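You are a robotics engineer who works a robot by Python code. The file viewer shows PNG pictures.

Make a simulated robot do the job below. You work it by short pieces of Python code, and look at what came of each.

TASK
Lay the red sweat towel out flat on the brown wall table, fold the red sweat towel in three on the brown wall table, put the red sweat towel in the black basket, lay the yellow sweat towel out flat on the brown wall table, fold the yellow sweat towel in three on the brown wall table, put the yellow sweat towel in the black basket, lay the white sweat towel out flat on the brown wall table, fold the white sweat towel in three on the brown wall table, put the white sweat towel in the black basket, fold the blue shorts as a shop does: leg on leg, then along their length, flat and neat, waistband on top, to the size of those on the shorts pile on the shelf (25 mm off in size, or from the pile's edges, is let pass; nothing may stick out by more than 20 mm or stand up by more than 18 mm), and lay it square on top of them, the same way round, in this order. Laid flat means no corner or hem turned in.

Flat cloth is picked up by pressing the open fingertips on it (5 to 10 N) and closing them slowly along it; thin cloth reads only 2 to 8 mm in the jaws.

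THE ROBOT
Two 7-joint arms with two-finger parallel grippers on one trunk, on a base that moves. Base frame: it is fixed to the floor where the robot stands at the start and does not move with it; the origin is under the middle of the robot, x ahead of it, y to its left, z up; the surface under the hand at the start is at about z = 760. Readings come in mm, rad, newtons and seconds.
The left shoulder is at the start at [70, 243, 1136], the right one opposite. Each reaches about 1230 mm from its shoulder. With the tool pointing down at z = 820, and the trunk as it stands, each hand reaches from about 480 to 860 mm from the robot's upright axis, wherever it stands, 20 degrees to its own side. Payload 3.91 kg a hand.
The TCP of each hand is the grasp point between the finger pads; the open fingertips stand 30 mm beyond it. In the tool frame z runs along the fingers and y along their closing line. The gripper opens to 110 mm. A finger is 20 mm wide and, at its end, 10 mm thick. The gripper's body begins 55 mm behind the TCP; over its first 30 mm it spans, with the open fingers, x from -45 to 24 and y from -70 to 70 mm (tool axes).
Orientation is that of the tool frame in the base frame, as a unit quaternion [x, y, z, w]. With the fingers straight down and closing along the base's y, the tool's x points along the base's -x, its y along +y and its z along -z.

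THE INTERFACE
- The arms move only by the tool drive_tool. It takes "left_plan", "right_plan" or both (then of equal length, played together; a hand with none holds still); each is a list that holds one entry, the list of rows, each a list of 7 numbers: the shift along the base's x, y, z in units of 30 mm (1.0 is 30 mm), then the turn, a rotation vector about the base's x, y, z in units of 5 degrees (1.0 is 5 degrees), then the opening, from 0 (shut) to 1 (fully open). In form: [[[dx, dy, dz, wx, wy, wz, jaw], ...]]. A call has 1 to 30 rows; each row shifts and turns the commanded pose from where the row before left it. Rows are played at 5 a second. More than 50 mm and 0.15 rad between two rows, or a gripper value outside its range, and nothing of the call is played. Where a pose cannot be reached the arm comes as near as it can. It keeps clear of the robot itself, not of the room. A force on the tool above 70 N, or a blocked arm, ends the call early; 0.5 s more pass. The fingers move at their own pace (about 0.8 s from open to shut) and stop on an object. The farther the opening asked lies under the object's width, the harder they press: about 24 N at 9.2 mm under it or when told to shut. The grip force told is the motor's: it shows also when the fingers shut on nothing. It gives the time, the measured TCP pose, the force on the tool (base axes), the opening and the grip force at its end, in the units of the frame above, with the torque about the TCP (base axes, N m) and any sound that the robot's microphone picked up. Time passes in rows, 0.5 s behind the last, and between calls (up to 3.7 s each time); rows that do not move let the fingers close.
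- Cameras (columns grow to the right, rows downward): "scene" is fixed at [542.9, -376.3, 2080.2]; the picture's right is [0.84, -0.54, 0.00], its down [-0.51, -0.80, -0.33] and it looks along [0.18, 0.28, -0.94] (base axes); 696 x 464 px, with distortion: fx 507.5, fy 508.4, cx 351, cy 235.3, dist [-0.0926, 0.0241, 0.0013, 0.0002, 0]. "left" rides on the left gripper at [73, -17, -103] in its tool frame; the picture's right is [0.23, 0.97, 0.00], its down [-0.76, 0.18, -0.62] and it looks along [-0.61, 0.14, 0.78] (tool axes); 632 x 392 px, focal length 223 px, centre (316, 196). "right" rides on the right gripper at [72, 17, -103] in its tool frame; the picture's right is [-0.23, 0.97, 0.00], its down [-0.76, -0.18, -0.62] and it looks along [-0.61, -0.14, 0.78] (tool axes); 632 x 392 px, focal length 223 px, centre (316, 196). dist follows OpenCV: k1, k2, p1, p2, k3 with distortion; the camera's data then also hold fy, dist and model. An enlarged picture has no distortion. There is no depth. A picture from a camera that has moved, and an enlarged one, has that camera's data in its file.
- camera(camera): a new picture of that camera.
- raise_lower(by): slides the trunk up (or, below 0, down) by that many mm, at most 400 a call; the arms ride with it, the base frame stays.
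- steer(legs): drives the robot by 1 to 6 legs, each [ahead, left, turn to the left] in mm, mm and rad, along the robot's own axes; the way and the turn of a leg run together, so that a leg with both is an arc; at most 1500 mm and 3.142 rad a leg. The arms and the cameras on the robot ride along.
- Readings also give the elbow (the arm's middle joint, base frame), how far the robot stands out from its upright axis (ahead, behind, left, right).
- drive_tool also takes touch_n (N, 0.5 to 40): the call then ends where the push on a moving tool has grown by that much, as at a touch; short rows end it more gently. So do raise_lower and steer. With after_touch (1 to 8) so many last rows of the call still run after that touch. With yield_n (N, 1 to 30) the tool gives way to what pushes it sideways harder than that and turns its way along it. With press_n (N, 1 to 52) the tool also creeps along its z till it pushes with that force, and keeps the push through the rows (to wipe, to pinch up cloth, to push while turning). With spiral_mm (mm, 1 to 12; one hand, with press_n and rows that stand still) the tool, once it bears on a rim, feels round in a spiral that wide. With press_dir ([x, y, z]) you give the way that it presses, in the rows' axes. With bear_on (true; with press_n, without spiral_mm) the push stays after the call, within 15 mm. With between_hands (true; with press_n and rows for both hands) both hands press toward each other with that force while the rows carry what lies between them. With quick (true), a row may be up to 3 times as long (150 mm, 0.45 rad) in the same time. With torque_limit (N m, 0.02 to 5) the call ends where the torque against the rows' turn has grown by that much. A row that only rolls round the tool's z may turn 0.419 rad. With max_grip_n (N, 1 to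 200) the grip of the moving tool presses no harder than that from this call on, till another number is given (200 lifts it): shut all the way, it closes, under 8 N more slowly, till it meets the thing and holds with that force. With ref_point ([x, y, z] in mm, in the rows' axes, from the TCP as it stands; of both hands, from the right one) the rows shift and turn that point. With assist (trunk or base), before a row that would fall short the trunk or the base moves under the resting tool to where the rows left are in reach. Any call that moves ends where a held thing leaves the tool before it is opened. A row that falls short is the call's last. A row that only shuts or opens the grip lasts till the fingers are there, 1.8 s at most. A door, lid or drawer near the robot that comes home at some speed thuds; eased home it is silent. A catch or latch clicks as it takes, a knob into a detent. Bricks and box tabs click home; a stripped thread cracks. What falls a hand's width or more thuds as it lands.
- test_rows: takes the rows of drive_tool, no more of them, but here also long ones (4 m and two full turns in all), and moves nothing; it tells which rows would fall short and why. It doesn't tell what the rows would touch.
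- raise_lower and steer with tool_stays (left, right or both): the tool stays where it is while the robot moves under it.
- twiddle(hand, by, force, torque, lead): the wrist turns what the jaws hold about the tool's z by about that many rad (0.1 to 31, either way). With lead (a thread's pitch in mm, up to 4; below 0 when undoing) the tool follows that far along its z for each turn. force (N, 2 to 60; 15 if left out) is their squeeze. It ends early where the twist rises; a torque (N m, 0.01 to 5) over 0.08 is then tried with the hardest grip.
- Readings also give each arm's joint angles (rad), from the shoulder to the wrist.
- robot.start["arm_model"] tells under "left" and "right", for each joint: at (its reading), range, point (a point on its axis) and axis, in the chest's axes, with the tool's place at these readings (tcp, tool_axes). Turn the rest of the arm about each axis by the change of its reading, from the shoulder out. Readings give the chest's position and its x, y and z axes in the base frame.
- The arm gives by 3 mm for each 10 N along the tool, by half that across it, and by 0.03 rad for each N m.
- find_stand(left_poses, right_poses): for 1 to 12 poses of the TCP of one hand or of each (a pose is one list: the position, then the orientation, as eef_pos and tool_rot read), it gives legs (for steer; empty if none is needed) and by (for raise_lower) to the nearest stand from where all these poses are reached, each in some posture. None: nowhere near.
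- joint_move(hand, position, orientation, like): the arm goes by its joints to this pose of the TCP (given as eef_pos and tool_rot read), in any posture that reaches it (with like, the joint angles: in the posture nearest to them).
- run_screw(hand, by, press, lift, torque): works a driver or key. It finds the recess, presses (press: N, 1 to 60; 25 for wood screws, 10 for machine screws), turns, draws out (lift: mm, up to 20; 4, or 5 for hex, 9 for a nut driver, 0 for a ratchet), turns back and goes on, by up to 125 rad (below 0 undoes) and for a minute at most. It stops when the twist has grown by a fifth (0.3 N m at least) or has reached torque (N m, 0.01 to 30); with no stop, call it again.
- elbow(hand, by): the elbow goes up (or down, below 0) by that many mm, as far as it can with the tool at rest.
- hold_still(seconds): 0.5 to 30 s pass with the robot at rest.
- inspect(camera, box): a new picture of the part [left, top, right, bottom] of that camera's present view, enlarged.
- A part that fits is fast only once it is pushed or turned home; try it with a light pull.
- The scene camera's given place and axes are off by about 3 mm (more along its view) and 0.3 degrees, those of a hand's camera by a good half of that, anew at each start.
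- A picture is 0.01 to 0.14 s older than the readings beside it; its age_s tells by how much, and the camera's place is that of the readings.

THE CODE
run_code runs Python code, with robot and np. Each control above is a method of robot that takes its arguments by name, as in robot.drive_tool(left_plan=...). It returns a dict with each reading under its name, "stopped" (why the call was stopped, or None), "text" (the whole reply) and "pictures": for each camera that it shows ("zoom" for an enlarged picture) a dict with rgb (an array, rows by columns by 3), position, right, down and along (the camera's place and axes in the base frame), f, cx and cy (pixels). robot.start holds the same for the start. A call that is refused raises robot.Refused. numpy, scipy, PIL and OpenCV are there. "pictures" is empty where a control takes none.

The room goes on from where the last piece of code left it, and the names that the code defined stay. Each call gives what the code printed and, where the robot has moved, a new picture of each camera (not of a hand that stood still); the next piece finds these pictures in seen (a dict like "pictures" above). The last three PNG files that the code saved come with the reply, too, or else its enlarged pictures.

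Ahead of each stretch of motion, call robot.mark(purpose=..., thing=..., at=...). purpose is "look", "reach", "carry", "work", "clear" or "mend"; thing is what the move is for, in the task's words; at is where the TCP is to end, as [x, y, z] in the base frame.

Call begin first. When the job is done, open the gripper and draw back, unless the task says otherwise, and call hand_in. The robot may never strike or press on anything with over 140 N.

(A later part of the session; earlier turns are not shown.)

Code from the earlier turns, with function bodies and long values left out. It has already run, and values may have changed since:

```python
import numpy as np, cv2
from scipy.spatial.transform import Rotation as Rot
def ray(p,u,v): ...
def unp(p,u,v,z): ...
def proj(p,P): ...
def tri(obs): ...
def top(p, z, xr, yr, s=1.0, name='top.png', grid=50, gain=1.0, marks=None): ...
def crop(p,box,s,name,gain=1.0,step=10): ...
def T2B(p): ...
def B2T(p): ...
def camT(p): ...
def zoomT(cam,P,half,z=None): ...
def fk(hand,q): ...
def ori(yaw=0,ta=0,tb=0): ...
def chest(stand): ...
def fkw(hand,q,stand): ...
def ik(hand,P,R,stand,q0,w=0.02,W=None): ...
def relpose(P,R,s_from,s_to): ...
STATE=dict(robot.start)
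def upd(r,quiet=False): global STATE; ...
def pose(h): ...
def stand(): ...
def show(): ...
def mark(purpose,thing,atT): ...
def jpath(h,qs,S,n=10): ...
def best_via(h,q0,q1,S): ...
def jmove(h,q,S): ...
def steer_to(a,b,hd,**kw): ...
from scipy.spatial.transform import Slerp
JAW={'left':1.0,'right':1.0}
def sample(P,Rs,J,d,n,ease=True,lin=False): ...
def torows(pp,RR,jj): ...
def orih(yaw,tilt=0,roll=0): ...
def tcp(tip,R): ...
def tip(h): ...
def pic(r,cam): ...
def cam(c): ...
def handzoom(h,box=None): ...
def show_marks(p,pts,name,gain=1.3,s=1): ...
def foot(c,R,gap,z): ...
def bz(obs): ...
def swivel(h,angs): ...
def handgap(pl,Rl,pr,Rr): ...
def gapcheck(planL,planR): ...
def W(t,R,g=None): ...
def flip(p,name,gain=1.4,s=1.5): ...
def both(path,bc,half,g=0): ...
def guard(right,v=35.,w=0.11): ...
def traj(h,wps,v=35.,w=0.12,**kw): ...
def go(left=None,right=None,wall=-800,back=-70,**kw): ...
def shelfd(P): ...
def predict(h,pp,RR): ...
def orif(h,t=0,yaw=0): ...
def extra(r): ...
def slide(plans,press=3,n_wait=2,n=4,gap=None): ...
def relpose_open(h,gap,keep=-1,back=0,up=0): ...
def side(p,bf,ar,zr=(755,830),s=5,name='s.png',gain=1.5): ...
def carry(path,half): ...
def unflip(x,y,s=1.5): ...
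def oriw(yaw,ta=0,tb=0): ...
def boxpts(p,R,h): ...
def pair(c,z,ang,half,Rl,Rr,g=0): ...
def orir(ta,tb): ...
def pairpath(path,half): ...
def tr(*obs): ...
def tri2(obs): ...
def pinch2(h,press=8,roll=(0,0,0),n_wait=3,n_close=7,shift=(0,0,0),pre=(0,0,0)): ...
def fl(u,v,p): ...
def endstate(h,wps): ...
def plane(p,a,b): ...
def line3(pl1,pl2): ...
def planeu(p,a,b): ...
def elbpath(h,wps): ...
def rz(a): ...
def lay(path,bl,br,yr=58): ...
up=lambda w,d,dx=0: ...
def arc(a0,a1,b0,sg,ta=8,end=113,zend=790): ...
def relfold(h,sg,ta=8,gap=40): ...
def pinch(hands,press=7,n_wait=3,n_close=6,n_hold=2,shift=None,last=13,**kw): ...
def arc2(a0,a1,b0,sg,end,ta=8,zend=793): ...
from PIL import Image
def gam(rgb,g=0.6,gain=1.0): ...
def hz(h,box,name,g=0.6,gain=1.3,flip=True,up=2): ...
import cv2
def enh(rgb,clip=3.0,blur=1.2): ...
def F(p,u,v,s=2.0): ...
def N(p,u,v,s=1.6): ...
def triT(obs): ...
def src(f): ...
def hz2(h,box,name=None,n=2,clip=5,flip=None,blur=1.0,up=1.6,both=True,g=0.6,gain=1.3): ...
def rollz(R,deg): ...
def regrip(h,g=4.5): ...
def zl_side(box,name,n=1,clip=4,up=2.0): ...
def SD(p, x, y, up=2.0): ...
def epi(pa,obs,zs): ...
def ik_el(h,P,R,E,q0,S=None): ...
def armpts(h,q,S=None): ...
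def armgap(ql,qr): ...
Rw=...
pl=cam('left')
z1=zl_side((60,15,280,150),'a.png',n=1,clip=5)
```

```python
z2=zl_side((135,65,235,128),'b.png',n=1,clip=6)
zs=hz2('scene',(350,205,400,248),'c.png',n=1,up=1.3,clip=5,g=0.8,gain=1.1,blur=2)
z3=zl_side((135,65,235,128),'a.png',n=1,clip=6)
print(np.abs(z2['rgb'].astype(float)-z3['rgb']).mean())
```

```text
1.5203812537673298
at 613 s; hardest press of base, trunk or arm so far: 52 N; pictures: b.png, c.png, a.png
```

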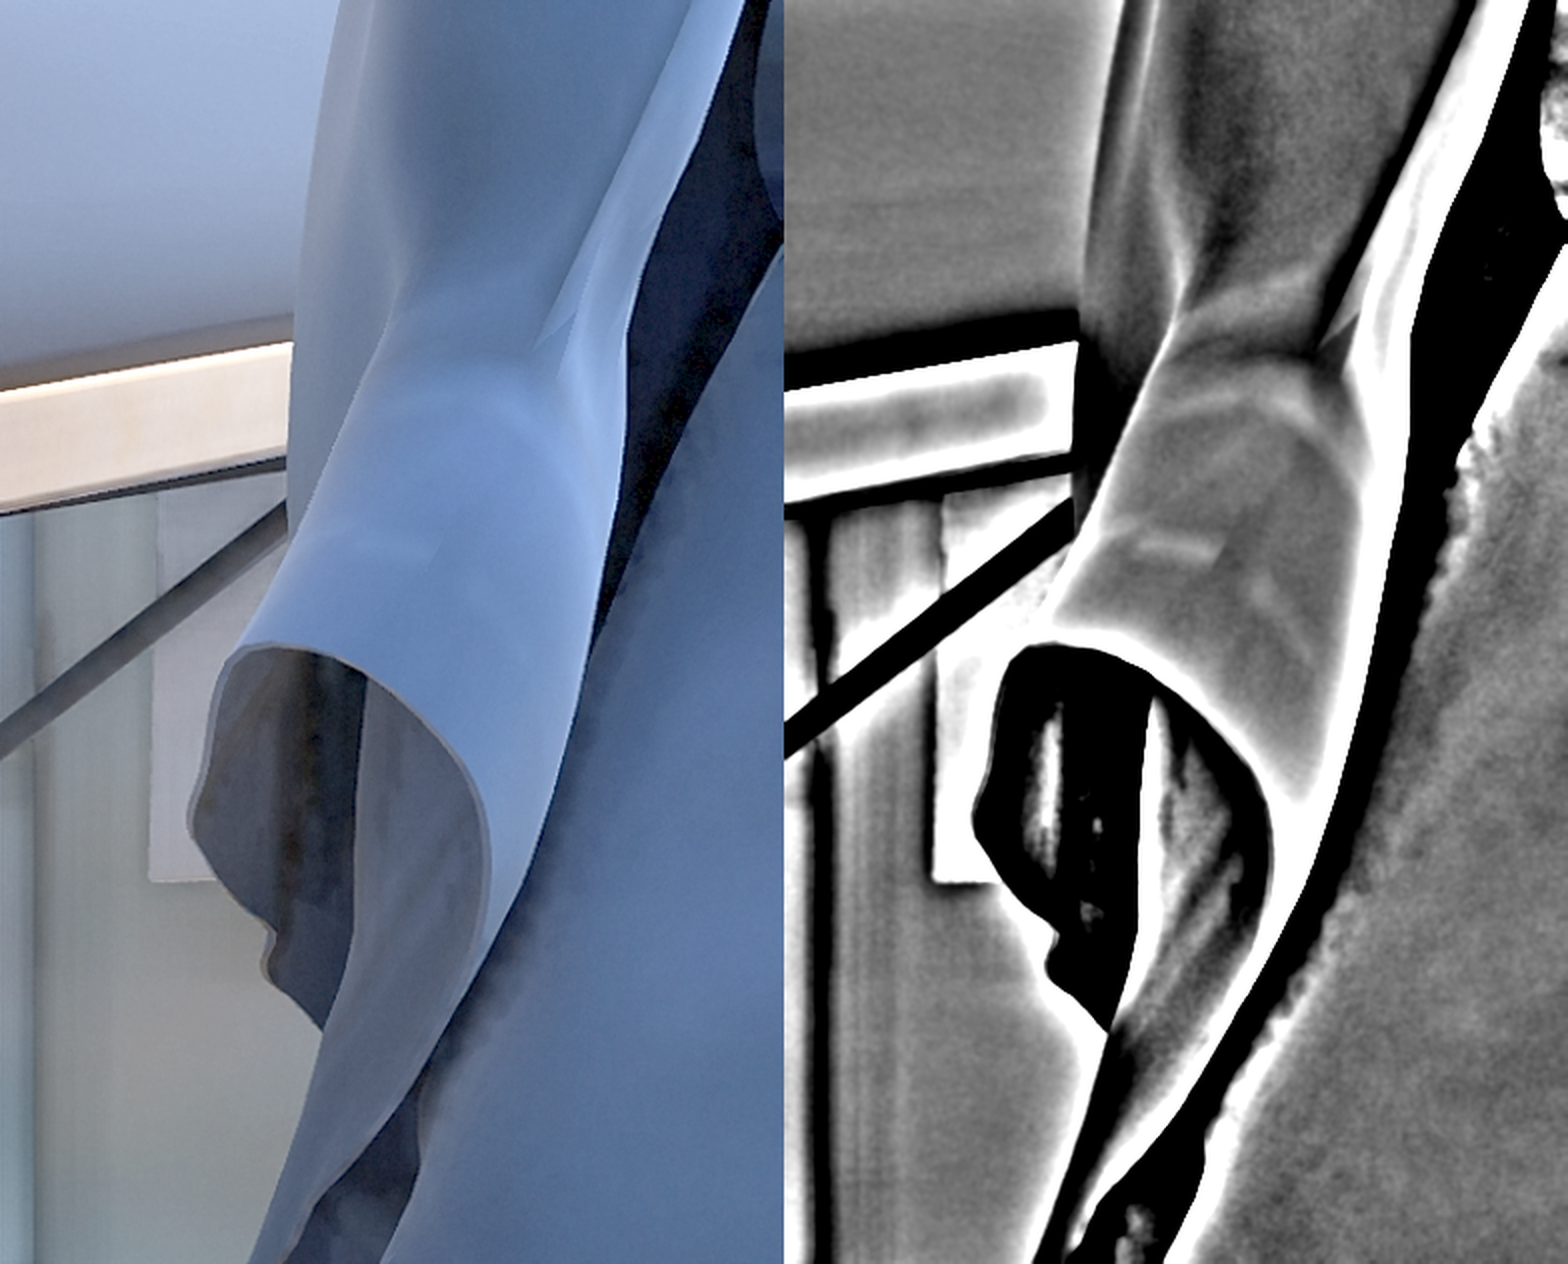

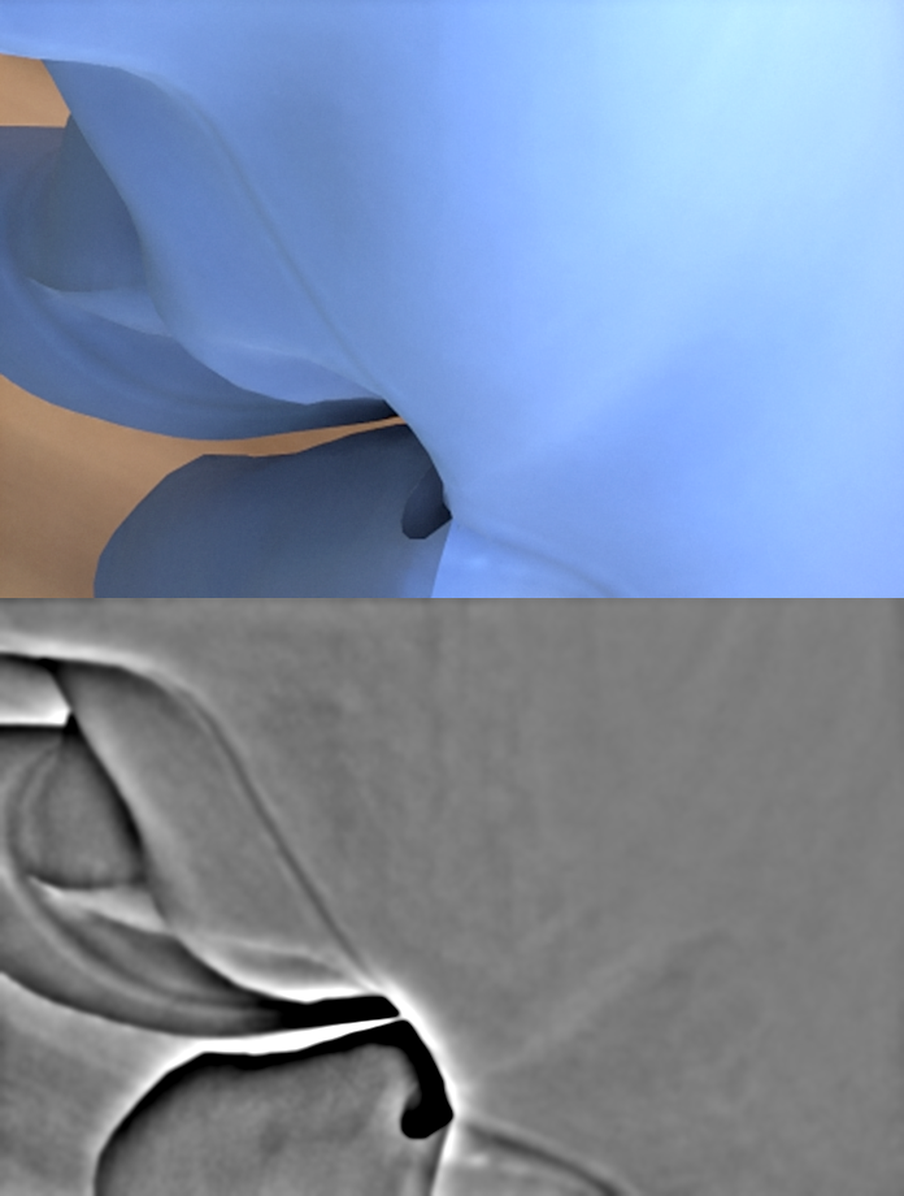

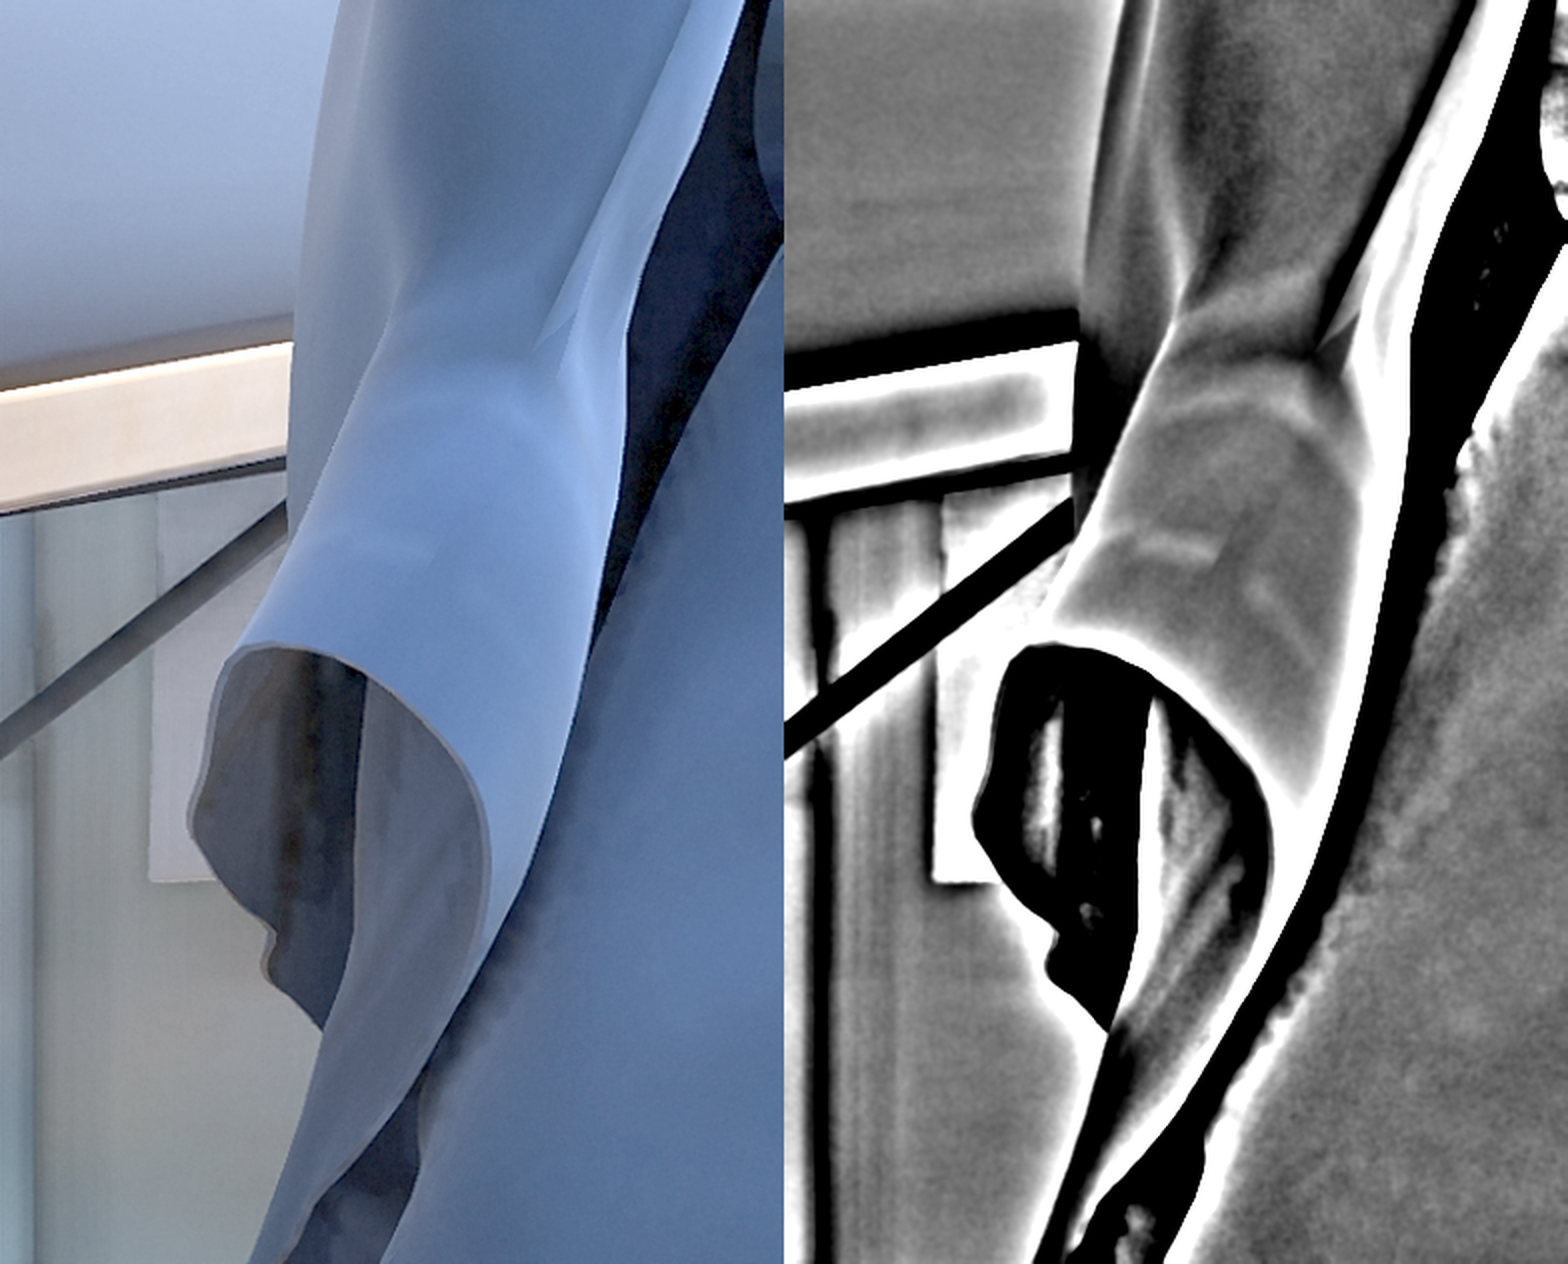

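```python
print(tri2([SD(z3,540,345),(zs,28/1.3,285/1.3)]))
zs2=hz2('scene',(335,200,385,245),'c.png',n=2,up=1.3,clip=5,g=0.8,gain=1.1,blur=2,both=False)
# draw epipolar lines of left edge points in the scene zoom
im=np.array(Image.open('c.png'))
pts=dict(L2=(192,820),L1=(213,700),apex=(262,643),s0=(330,655),seam=(385,690),r1=(450,755),r2=(487,850),r3=(470,980),r4=(400,1105))
for k,(x,y) in pts.items():
    o,d=ray(*SD(z3,x,y))
    bs=np.arange(-360,-520,-10); Pn=np.array([o+d*(b-o[1])/d[1] for b in bs]); uv=proj(zs2,Pn)*1.3
    cv2.polylines(im,[uv.astype(np.int32)],False,(255,255,0),1,cv2.LINE_AA)
    for b,(u,v) in zip(bs,uv):
        cv2.circle(im,(int(u),int(v)),2,(255,0,0),-1)
        if b%20==0 and k in('apex','r2'): cv2.putText(im,str(b),(int(u),int(v)-4),0,0.4,(255,255,255),1)
    cv2.putText(im,k,tuple(uv[1].astype(int)),0,0.45,(0,255,0),1)
Image.fromarray(im).save('c.png')
```

```text
(array([ 601.7, -409.1, 1099.8]), [2.7, 2.7])
at 613 s; hardest press of base, trunk or arm so far: 52 N; pictures: c.png
```

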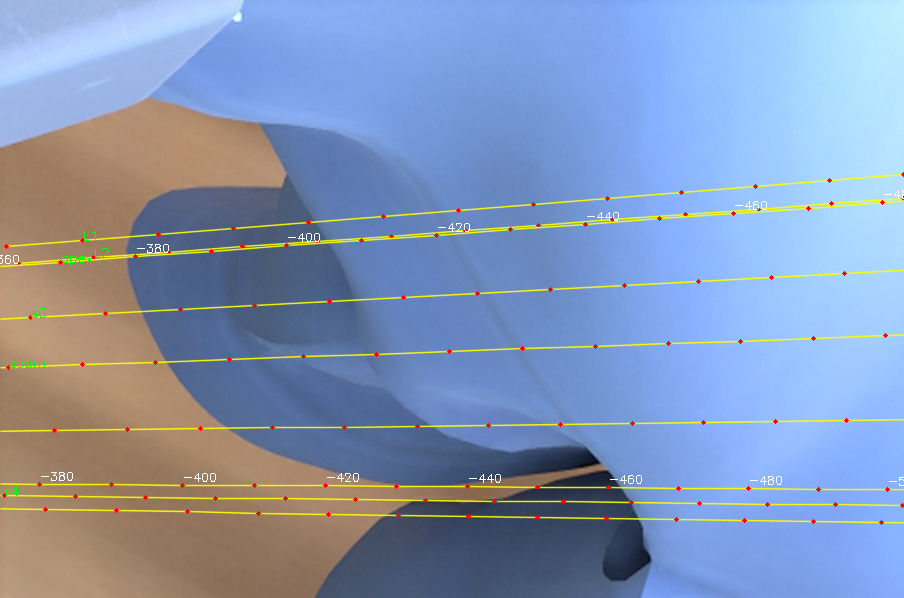

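```python
E={}
for k,b in dict(L1=-392,apex=-380,s0=-383,seam=-389.5,r1=-399,r2=-412,r3=-428).items():
    o,d=ray(*SD(z3,*pts[k])); E[k]=o+d*(b-o[1])/d[1]; print(k,E[k].round(1))
o,d=ray(*SD(z3,540,345)); S1=o+d*(-409-o[1])/d[1]; print('seam at band line',S1.round(1), np.linalg.norm(S1-E['seam']))
print('cam',np.round(z3['position']))
```

```text
L1 [ 632.5 -392.  1064.1]
apex [ 616.9 -380.  1071.3]
s0 [ 608.9 -383.  1068.9]
seam [ 604.9 -389.5 1063.6]
r1 [ 600.8 -399.  1054.4]
r2 [ 602.2 -412.  1040.7]
r3 [ 612.7 -428.  1021.1]
seam at band line [ 598.7 -409.  1098.8] 40.70193727048553
cam [ 365.  -12. 1099.]
at 613 s; hardest press of base, trunk or arm so far: 52 N; pictures: none, as the robot has not moved
```

```python
def unit(v): v=np.array(v,float); return v/np.linalg.norm(v)
def frame(z,x):
    z=unit(z); x=unit(np.array(x)-z*np.dot(x,z)); return np.c_[x,np.cross(z,x),z]
s=unit(S1-E['seam']); e1=unit(np.array([1,0,0])-s*s[0]); e2=np.cross(e1,s); e2*=np.sign(-e2[1])
d=unit(0.68*e1+0.73*e2); Rg=frame(d,s)
Pg=E['seam']+15*e1+21.5*e2+15*s
print(d.round(2),Pg.round(1))
for k,v in E.items(): print(k,((v-Pg)@Rg).round(1))
def mixR(A,B,t): return Slerp([0,1],Rot.from_matrix([A,B]))(t).as_matrix()
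R0=pose('left')[1]
L=[W((495,-230,1060),mixR(R0,Rg,0.55),56),W(Pg-d*120,mixR(R0,Rg,0.92),62),W(Pg-d*65,Rg,62)]
go(left=L,dry=True)
E_,q=elbpath('left',L+[W(Pg,Rg,62)]); print(q.round(2),E_[-1].round(),armgap(q,np.array(STATE['right_joint angles'])))
o,dd=ray(*SD(z1,590,230)); print([ (o+dd*(b-o[1])/dd[1]).round() for b in (-340,-360,-380)])
```

```text
[ 0.67 -0.69 -0.26] [ 617.4 -416.6 1068.2]
L1 [-17.5 -22.5  -5.7]
apex [-14.7 -20.9 -26.4]
s0 [-14.2 -12.4 -29.1]
seam [-15.   -3.7 -26. ]
r1 [-17.9   8.4 -19.7]
r2 [-23.6  20.2  -6.2]
r3 [-34.5  29.7  17.1]
left q min [-0.08  0.14 -1.55  2.23  0.25 -0.83  1.16] max [ 0.74  1.34 -0.49  2.37  1.28 -0.11  2.57] err [0. 0.] elbow end [ 75.  59. 929.] arm-shelf gap 269 lowest body z 1003
rows 16
every row is in reach
[ 0.02  0.07 -0.51  2.1   0.25 -0.79  2.54] [109.  14. 927.] 54
[array([ 522., -340., 1149.]), array([ 532., -360., 1152.]), array([ 542., -380., 1155.])]
at 613 s; hardest press of base, trunk or arm so far: 52 N; pictures: scene
```

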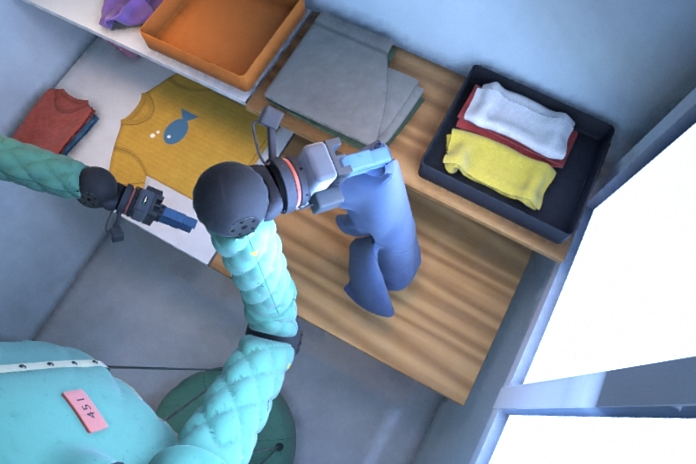

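```python
mark('reach','blue shorts',tcp(Pg-d*65,Rg))
r=go(left=L,tail=1)
z4=hz2('left',(196,40,436,210),'a.png',n=1,both=False,up=2,flip=False,g=0.55,gain=1.5)
```

```text
t 617.0 stopped None stand [ -41.9 -231.6   -7.5 1466.4]
  l tcp [ 555.1 -350.8 1093. ] z [ 0.67 -0.69 -0.26] y [-0.72 -0.54 -0.43] gap 61.9 g 0.1 F [-0.6  0.6  2.3] elb [ 72.  76. 930.] q [-0.06  0.18 -0.5   2.24  0.24 -0.78  2.59]
  r tcp [ 576.1 -464.5 1474.7] z [ 0.78 -0.55 -0.31] y [ 0.13 -0.34  0.93] gap 2.5 g 23.7 F [ 0.1  0.2 -2.1] elb [ 325. -390. 1046.] q [ 0.58 -0.23 -0.36  2.42 -0.88 -1.82  1.87]
["left joints allow a turn about the tool's z of: [0.524, -0.698]", 'hardest press of base, trunk or arm so far: 52 N', 'stops so far: 3']
at 618 s; hardest press of base, trunk or arm so far: 52 N; pictures: scene, left, a.png
```

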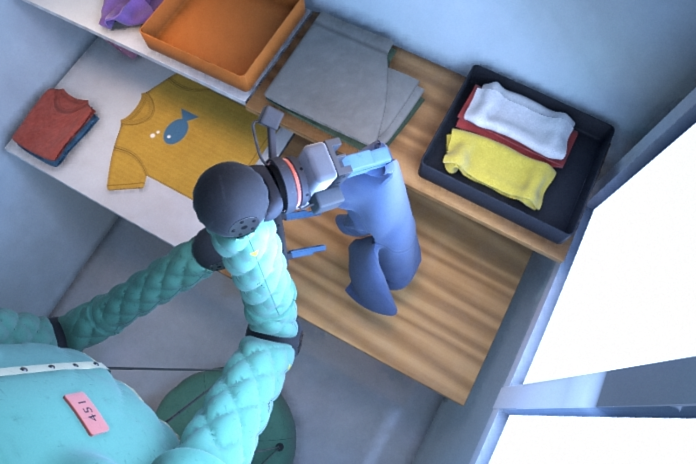

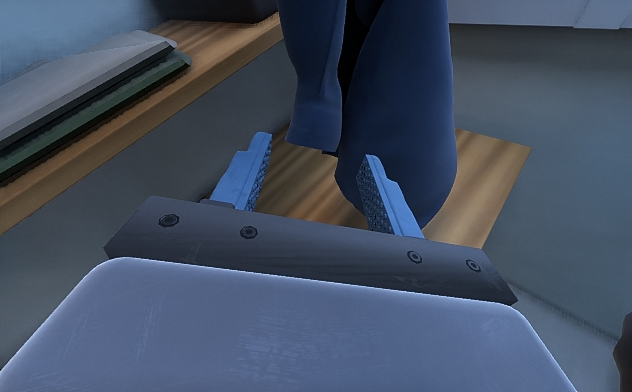

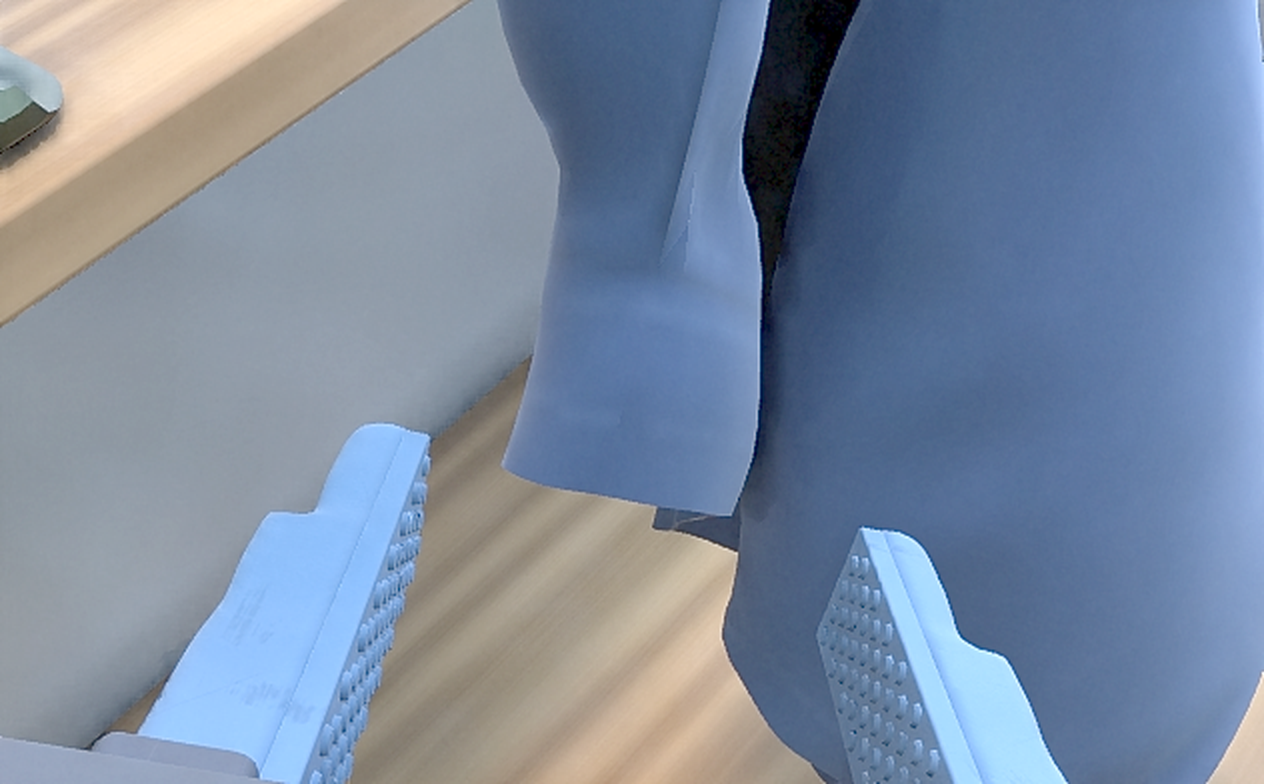

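```python
z4=hz2('left',(246,60,386,170),'a.png',n=2,both=True,up=1.6,flip=False,g=0.55,gain=1.5)
for k,v in E.items(): print(k,(proj(z4,v)*1.6).round())
print('S1',(proj(z4,S1)*1.6).round())
o,dd=ray(*SD(z3,437,553)); print([(b,(proj(z4,o+dd*(b-o[1])/dd[1])*1.6).round()) for b in (-385,-395,-405)])
print('fingertips',[(proj(z4,Pg+Rg@np.array([0,y,0]))*1.6).round() for y in (-31,31)])
```

```text
L1 [349. 442.]
apex [350. 486.]
s0 [407. 503.]
seam [464. 510.]
r1 [538. 524.]
r2 [596. 530.]
r3 [622. 533.]
S1 [529. 230.]
[(-385, array([462., 470.])), (-395, array([478., 415.])), (-405, array([492., 364.]))]
fingertips [array([315., 310.]), array([698., 397.])]
at 618 s; hardest press of base, trunk or arm so far: 52 N; pictures: a.png
```

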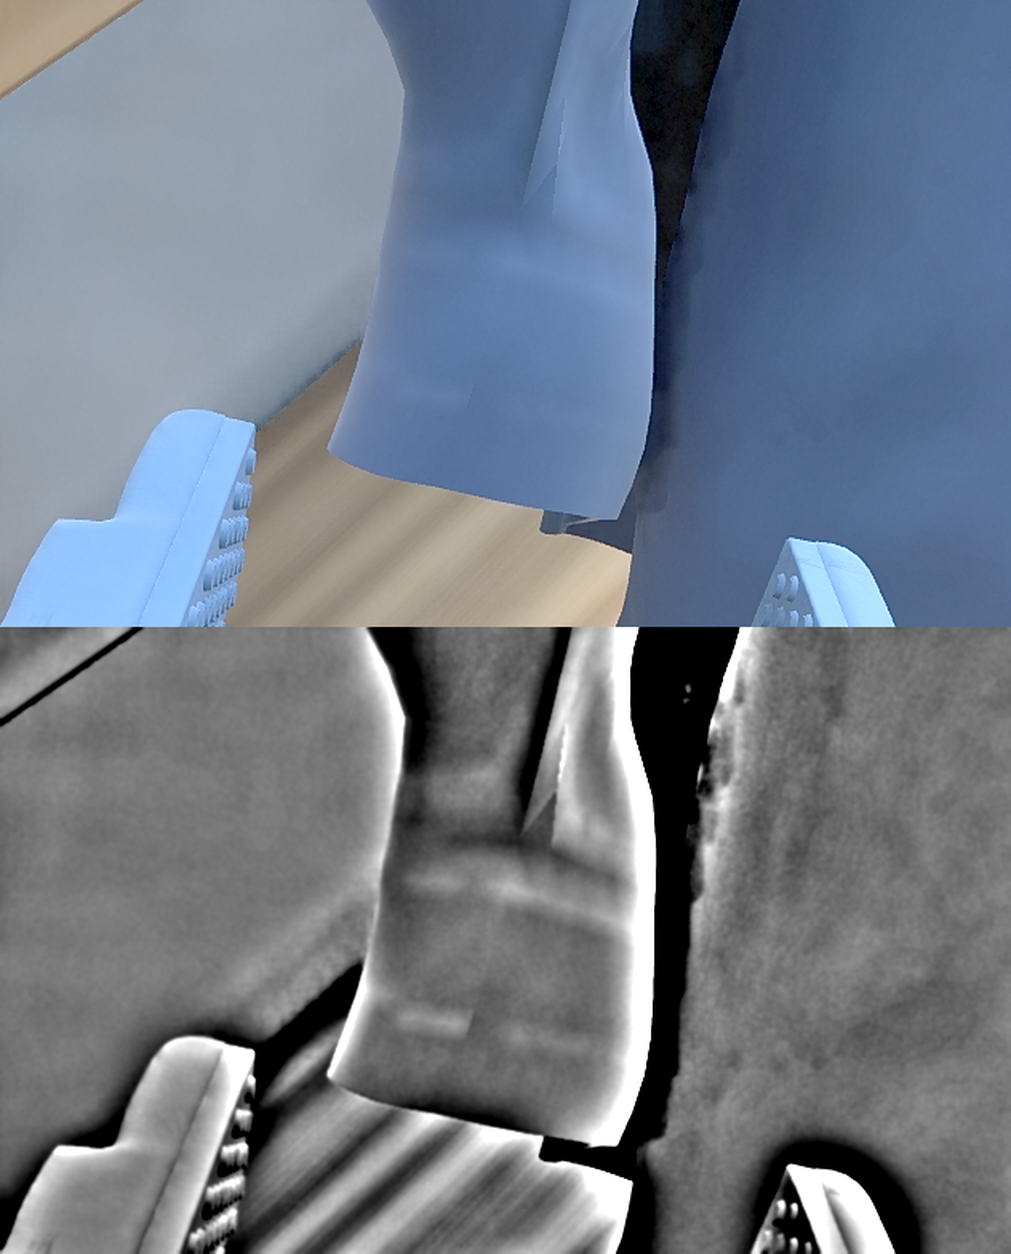

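```python
Pg2=Pg+d*1+s*1-Rg[:,1]*1
mark('reach','blue shorts',tcp(Pg2,Rg))
r=go(left=[W(Pg2,Rg,58)],v=22,quiet=True)
def close(h,n=3,last=16):
    j=JAW[h]; js=np.r_[np.linspace(j,last/110,n+1)[1:],0,0]
    r=robot.drive_tool(**{h+'_plan':[[[0,0,0,0,0,0,float(x)] for x in js]]}); upd(r,True); JAW[h]=0
    print(h,'gap',STATE[h+'_finger_gap'],'grip',STATE[h+'_grasp_force'],B2T(STATE[h+'_ft_force']).round(1))
z4=hz2('left',(216,50,416,220),'b.png',n=1,both=False,up=1.6,flip=False,g=0.55,gain=1.5)
close('left')
z5=hz2('left',(216,50,416,220),'a.png',n=1,both=True,up=1.6,flip=False,g=0.55,gain=1.5)
```

```text
["left joints allow a turn about the tool's z of: [6.283, -0.524]", 'hardest press of base, trunk or arm so far: 52 N', 'stops so far: 3']
left gap 3.4 grip 23.5 [-0.5  0.7  2.3]
at 624 s; hardest press of base, trunk or arm so far: 52 N; pictures: scene, left, b.png, a.png
```

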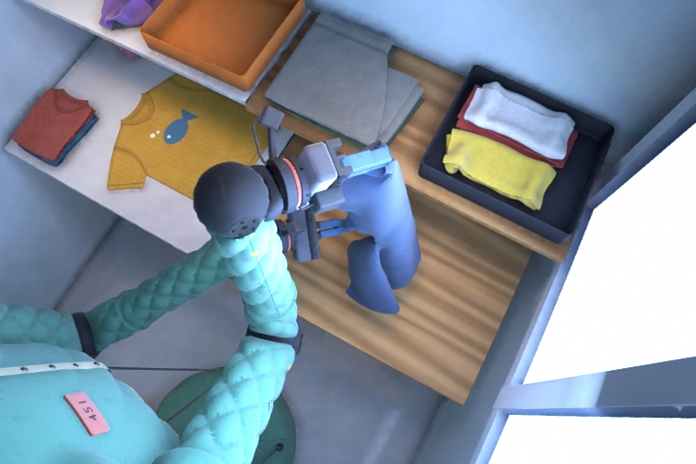

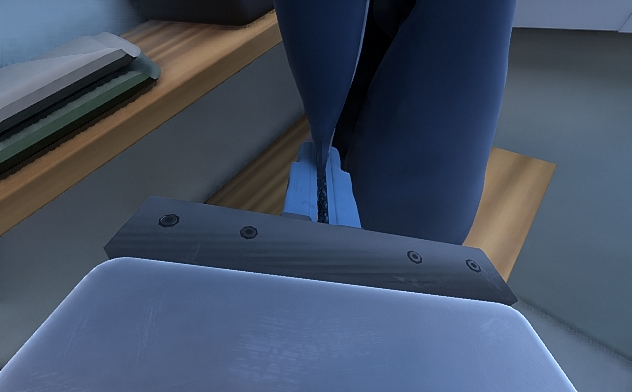

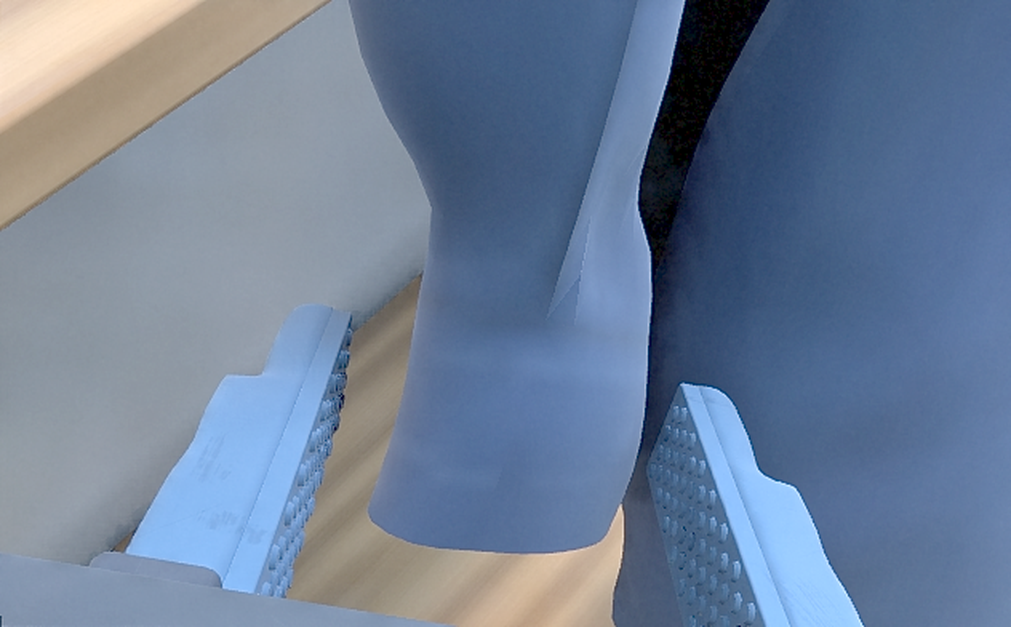

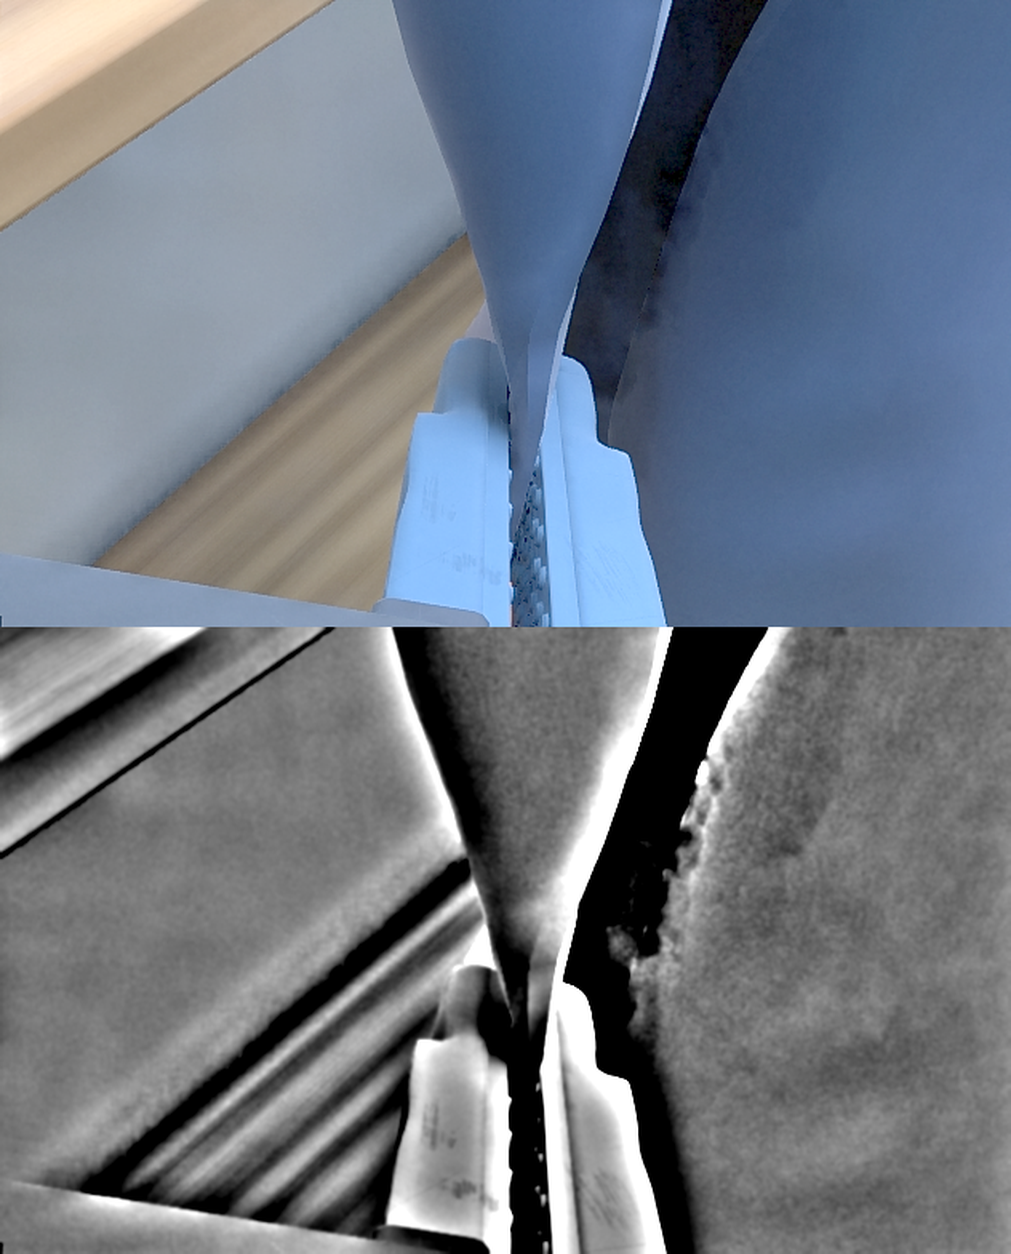

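```python
L1=[W((615,-370,1095),rollz(orih(-50,74),-125),0),W((605,-320,1150),rollz(orih(-58,70),-90),0)]
R1=[W((600,-540,1400),rollz(orih(-28,70),80),0),W((595,-590,1290),rollz(orih(-15,66),50),0)]
gapcheck(L1,R1)
go(left=L1,right=R1,dry=True)
_,ql=elbpath('left',L1); _,qr=elbpath('right',R1); print(armgap(ql,qr))
L2=[W((600,-310,1190),rollz(orih(-62,68),-75),0),W((590,-300,1300),rollz(orih(-72,62),-40),0),W((585,-300,1450),rollz(orih(-85,55),0),0)]
R2=[W((590,-605,1265),rollz(orih(-10,66),40),50),W((550,-620,1170),rollz(orih(8,66),15),56),W((500,-590,1080),orih(25,66),56)]
go(left=L1+L2,right=R1+R2,dry=True)
```

```text
hand gaps [238, 230, 223, 217, 213, 211, 211, 212, 200, 191, 185, 182, 184, 189, 192]
right arm reaches b -707 elbow a [320. 304. 286. 265. 240. 213. 185. 157. 129.]
left q min [ 0.05  0.12 -0.85  2.1   0.24 -0.78  1.94] max [ 0.44  0.71 -0.54  2.27  0.49 -0.72  2.56] err [0. 0.] elbow end [ 309.  302. 1091.] arm-shelf gap 215 lowest body z 1026
right q min [ 0.23 -0.23 -0.35  2.38 -0.85 -1.8   1.26] max [ 0.58  0.3  -0.16  2.48 -0.07 -1.56  1.87] err [0. 0.] elbow end [ 129. -651.  969.] arm-shelf gap 340 lowest body z 1267
rows 13
every row is in reach
192
right arm reaches b -1004 elbow a [ 321.  306.  289.  270.  245.  218.  191.  164.  140.  115.   88.   58.
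   26.   -6.  -36.  -62.  -82.  -99. -109. -112. -110.]
left q min [ 0.05  0.12 -1.16  2.1   0.24 -0.94 -0.06] max [ 1.35  0.95 -0.54  2.34  1.7  -0.67  2.56] err [0. 0.] elbow end [ 467.  354. 1405.] arm-shelf gap 215 lowest body z 1026
right q min [-0.33 -0.23 -0.35  2.33 -0.85 -1.8   0.5 ] max [ 0.58  1.1  -0.08  2.48  0.4  -0.4   1.87] err [0. 0.] elbow end [-110. -948. 1213.] arm-shelf gap 340 lowest body z 1038
rows 30
every row is in reach
at 624 s; hardest press of base, trunk or arm so far: 52 N; pictures: scene
```

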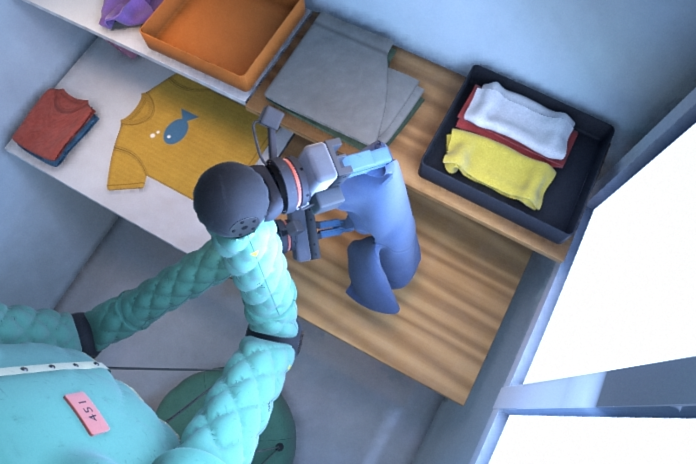

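```python
L1=[W((615,-350,1095),rollz(orih(-50,74),-125),0),W((605,-270,1150),rollz(orih(-58,70),-90),0)]
R1=[W((600,-505,1400),rollz(orih(-30,70),92),0),W((595,-530,1290),rollz(orih(-20,66),80),0)]
L2=[W((600,-255,1190),rollz(orih(-64,66),-75),0),W((590,-225,1300),rollz(orih(-85,56),-38),0),W((585,-210,1470),rollz(orih(-122,40),0),0)]
R2=[W((590,-545,1265),rollz(orih(-16,66),76),50),W((560,-550,1190),rollz(orih(-2,66),72),56),W((520,-500,1090),rollz(orih(18,66),70),56)]
gapcheck(L1+L2,R1+R2)
go(left=L1+L2,right=R1+R2,dry=True,w=0.13)
print(elbpath('right',R1+R2)[0].round()); print(elbpath('left',L1+L2)[0].round())
```

```text
hand gaps [238, 214, 197, 196, 187, 190, 201, 222, 254, 292, 335, 381, 429, 467, 505]
right arm reaches b -781 elbow a [ 306.  276.  240.  201.  165.  129.   84.   31.  -19.  -61.  -93. -114.]
left q min [ 0.05  0.12 -1.09  1.98  0.24 -1.59 -0.75] max [ 1.31  1.08 -0.54  2.33  2.12 -0.57  2.56] err [0. 0.] elbow end [ 490.  322. 1391.] arm-shelf gap 215 lowest body z 1027
right q min [-0.25 -0.23 -0.35  2.38 -0.86 -1.8   1.34] max [ 0.58  0.51 -0.12  2.49  0.35 -0.86  1.88] err [0. 0.] elbow end [-114. -725.  995.] arm-shelf gap 340 lowest body z 1064
rows 31
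[[ 328. -386. 1047.]
 [ 301. -408. 1023.]
 [ 264. -436.  996.]
 [ 221. -465.  972.]
 [ 177. -496.  955.]
 [ 133. -538.  944.]
 [  75. -581.  939.]
 [   8. -624.  943.]
 [ -48. -662.  957.]
 [ -89. -696.  976.]
 [-114. -727.  996.]]
[[ 111.   33.  929.]
 [ 173.  135.  955.]
 [ 228.  243. 1012.]
 [ 275.  334. 1098.]
 [ 321.  385. 1188.]
 [ 344.  412. 1259.]
 [ 356.  418. 1290.]
 [ 379.  408. 1305.]
 [ 412.  384. 1314.]
 [ 453.  349. 1334.]
 [ 496.  308. 1365.]]
at 624 s; hardest press of base, trunk or arm so far: 52 N; pictures: none, as the robot has not moved
```

```python
qr0=np.array(STATE['right_joint angles'])
for tp,yw,tl in [((540,-500,1190),22,62),((560,-500,1200),20,60),((560,-480,1200),30,60),((520,-330,1180),30,65),((540,-340,1180),45,65)]:
    wp=W(tp,orih(yw,tl))
    for E0 in ([100,-400,950],[50,-550,950],[30,-680,980]):
        q,e1_,e2_,pts_=ik_el('right',wp[0],wp[1],np.array(E0),qr0); print(tp,yw,q.round(2),e1_,e2_,pts_[3].round())
```

```text
(540, -500, 1190) 22 [ 0.   -0.22  0.24  2.48  0.52 -1.6  -0.6 ] 0.2 0.0 [  49. -377.  937.]
(540, -500, 1190) 22 [-0.05  0.11  0.09  2.48  0.58 -1.42 -0.3 ] 0.2 0.0 [  -1. -542.  928.]
(540, -500, 1190) 22 [-0.06  0.39 -0.04  2.49  0.59 -1.25 -0.04] 0.2 0.0 [ -20. -683.  964.]
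(560, -500, 1200) 20 [ 0.05 -0.2   0.2   2.47  0.44 -1.63 -0.54] 0.1 0.0 [  76. -389.  938.]
(560, -500, 1200) 20 [ 0.01  0.12  0.05  2.47  0.52 -1.47 -0.24] 0.1 0.0 [  34. -549.  930.]
(560, -500, 1200) 20 [ 0.02  0.39 -0.08  2.47  0.55 -1.32  0.02] 0.0 0.0 [  18. -686.  965.]
(560, -480, 1200) 30 [ 0.09 -0.2   0.22  2.43  0.58 -1.72 -0.62] 0.0 0.0 [  92. -395.  940.]
(560, -480, 1200) 30 [ 0.04  0.11  0.07  2.43  0.68 -1.52 -0.35] 0.0 0.0 [  48. -552.  931.]
(560, -480, 1200) 30 [ 0.04  0.38 -0.06  2.43  0.73 -1.33 -0.13] 0.0 0.0 [  28. -686.  965.]
(520, -330, 1180) 30 [-0.15 -0.12 -0.2   2.5   0.36 -1.36 -0.43] 0.5 0.1 [ -35. -404.  931.]
(520, -330, 1180) 30 [-0.06  0.19 -0.34  2.5   0.35 -1.24 -0.1 ] 0.2 0.0 [ -13. -567.  931.]
(520, -330, 1180) 30 [ 0.04  0.42 -0.49  2.5   0.31 -1.15  0.17] 0.0 0.0 [  24. -688.  966.]
(540, -340, 1180) 45 [-0.04 -0.17 -0.03  2.41  0.67 -1.57 -0.67] 0.2 0.0 [  28. -389.  933.]
(540, -340, 1180) 45 [-0.    0.14 -0.18  2.41  0.74 -1.35 -0.41] 0.1 0.0 [  23. -554.  930.]
(540, -340, 1180) 45 [ 0.06  0.39 -0.33  2.41  0.75 -1.16 -0.19] 0.0 0.0 [  39. -684.  965.]
at 624 s; hardest press of base, trunk or arm so far: 52 N; pictures: none, as the robot has not moved
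```

```python
L1=[W((615,-350,1095),rollz(orih(-50,74),-125),0),W((610,-275,1150),rollz(orih(-58,70),-90),0)]
R1=[W((605,-505,1400),rollz(orih(-30,68),92),0),W((605,-530,1290),rollz(orih(-22,62),80),0)]
L2=[W((607,-262,1190),rollz(orih(-64,66),-75),0),W((602,-245,1310),rollz(orih(-85,56),-38),0),W((600,-240,1490),rollz(orih(-122,40),0),0)]
R2=[W((603,-545,1268),rollz(orih(-19,60),75),50),W((590,-555,1210),rollz(orih(-10,56),58),56),W((575,-530,1150),rollz(orih(0,52),35),56)]
go(left=L1+L2,right=R1+R2,dry=True,w=0.135)
print(elbpath('right',R1+R2)[0].round()[-3:])
```

```text
right arm reaches b -774 elbow a [309. 281. 246. 210. 183. 164. 142. 122. 103.  86.  69.  56.  46.  40.]
left q min [ 0.05  0.13 -1.09  1.92  0.24 -1.6  -0.72] max [ 1.35  1.03 -0.54  2.31  2.11 -0.58  2.55] err [0. 0.] elbow end [ 514.  290. 1401.] arm-shelf gap 213 lowest body z 1027
right q min [ 0.08 -0.23 -0.35  2.38 -0.86 -1.8   1.04] max [ 0.58  0.46 -0.18  2.44  0.18 -1.46  1.88] err [0. 0.] elbow end [  40. -719.  981.] arm-shelf gap 334 lowest body z 1159
rows 29
every row is in reach
[[  68. -657.  958.]
 [  50. -690.  969.]
 [  41. -720.  981.]]
at 624 s; hardest press of base, trunk or arm so far: 52 N; pictures: scene
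```

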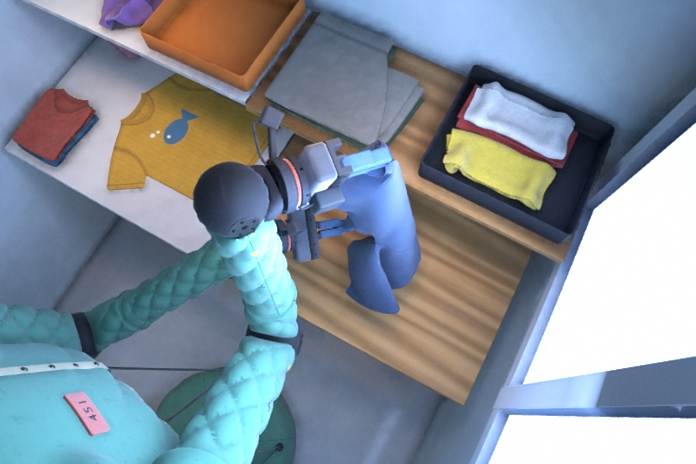

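```python
R2=[W((603,-545,1268),rollz(orih(-19,60),76),50),W((592,-550,1210),rollz(orih(-13,56),66),56),W((578,-525,1150),rollz(orih(-6,52),55),56)]
mark('work','blue shorts',L2[-1][0])
r=go(left=L1+L2,right=R1+R2,w=0.135)
```

```text
t 631.0 stopped None stand [ -41.9 -231.6   -7.5 1463.8]
  l tcp [ 611.6 -224.  1512.5] z [-0.34 -0.55 -0.76] y [ 0.85 -0.53  0.  ] gap 3.4 g 23.9 F [ 1.4 -0.1 -2.1] elb [ 509.  301. 1435.] q [ 1.45  0.78 -1.    1.97  2.16 -1.52 -0.7 ]
  r tcp [ 553.7 -524.3 1163.6] z [ 0.79 -0.08 -0.61] y [0.56 0.52 0.65] gap 54.3 g 0.0 F [0.2 0.2 0.3] elb [  42. -634.  945.] q [ 0.06  0.28 -0.21  2.44  0.03 -1.53  1.3 ]
["left joints allow a turn about the tool's z of: [2.443, -4.363]", "right joints allow a turn about the tool's z of: [0.873, -6.109]", 'hardest press of base, trunk or arm so far: 52 N', 'stops so far: 3']
at 631 s; hardest press of base, trunk or arm so far: 52 N; pictures: scene, right, left
```

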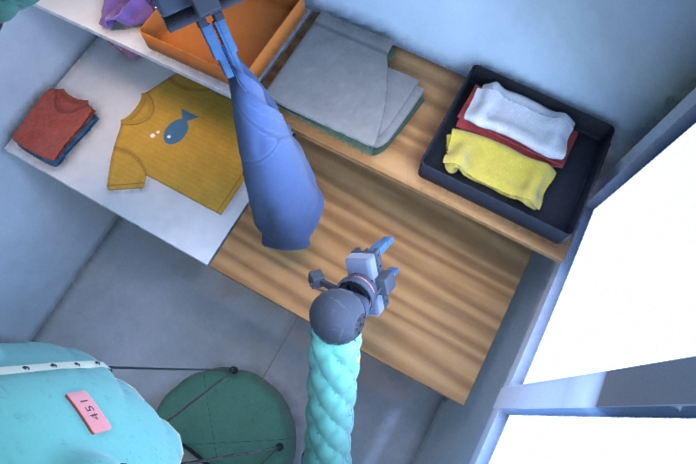

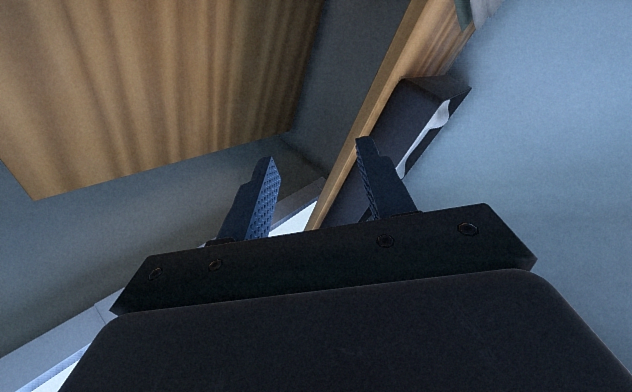

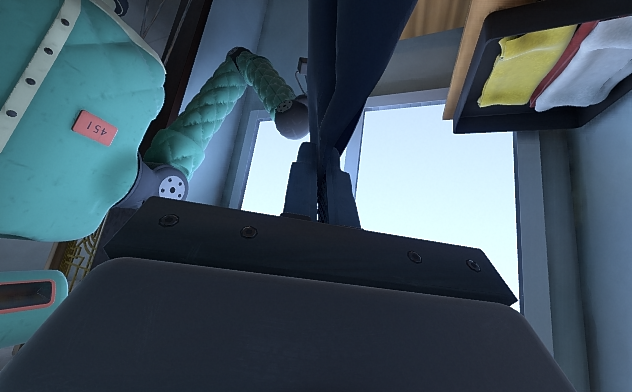

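```python
zs=hz2('scene',(190,60,380,265),'a.png',n=1,up=1.6,clip=5,g=0.8,gain=1.15,blur=1.0)
```

```text
at 636 s; hardest press of base, trunk or arm so far: 52 N; pictures: a.png
```

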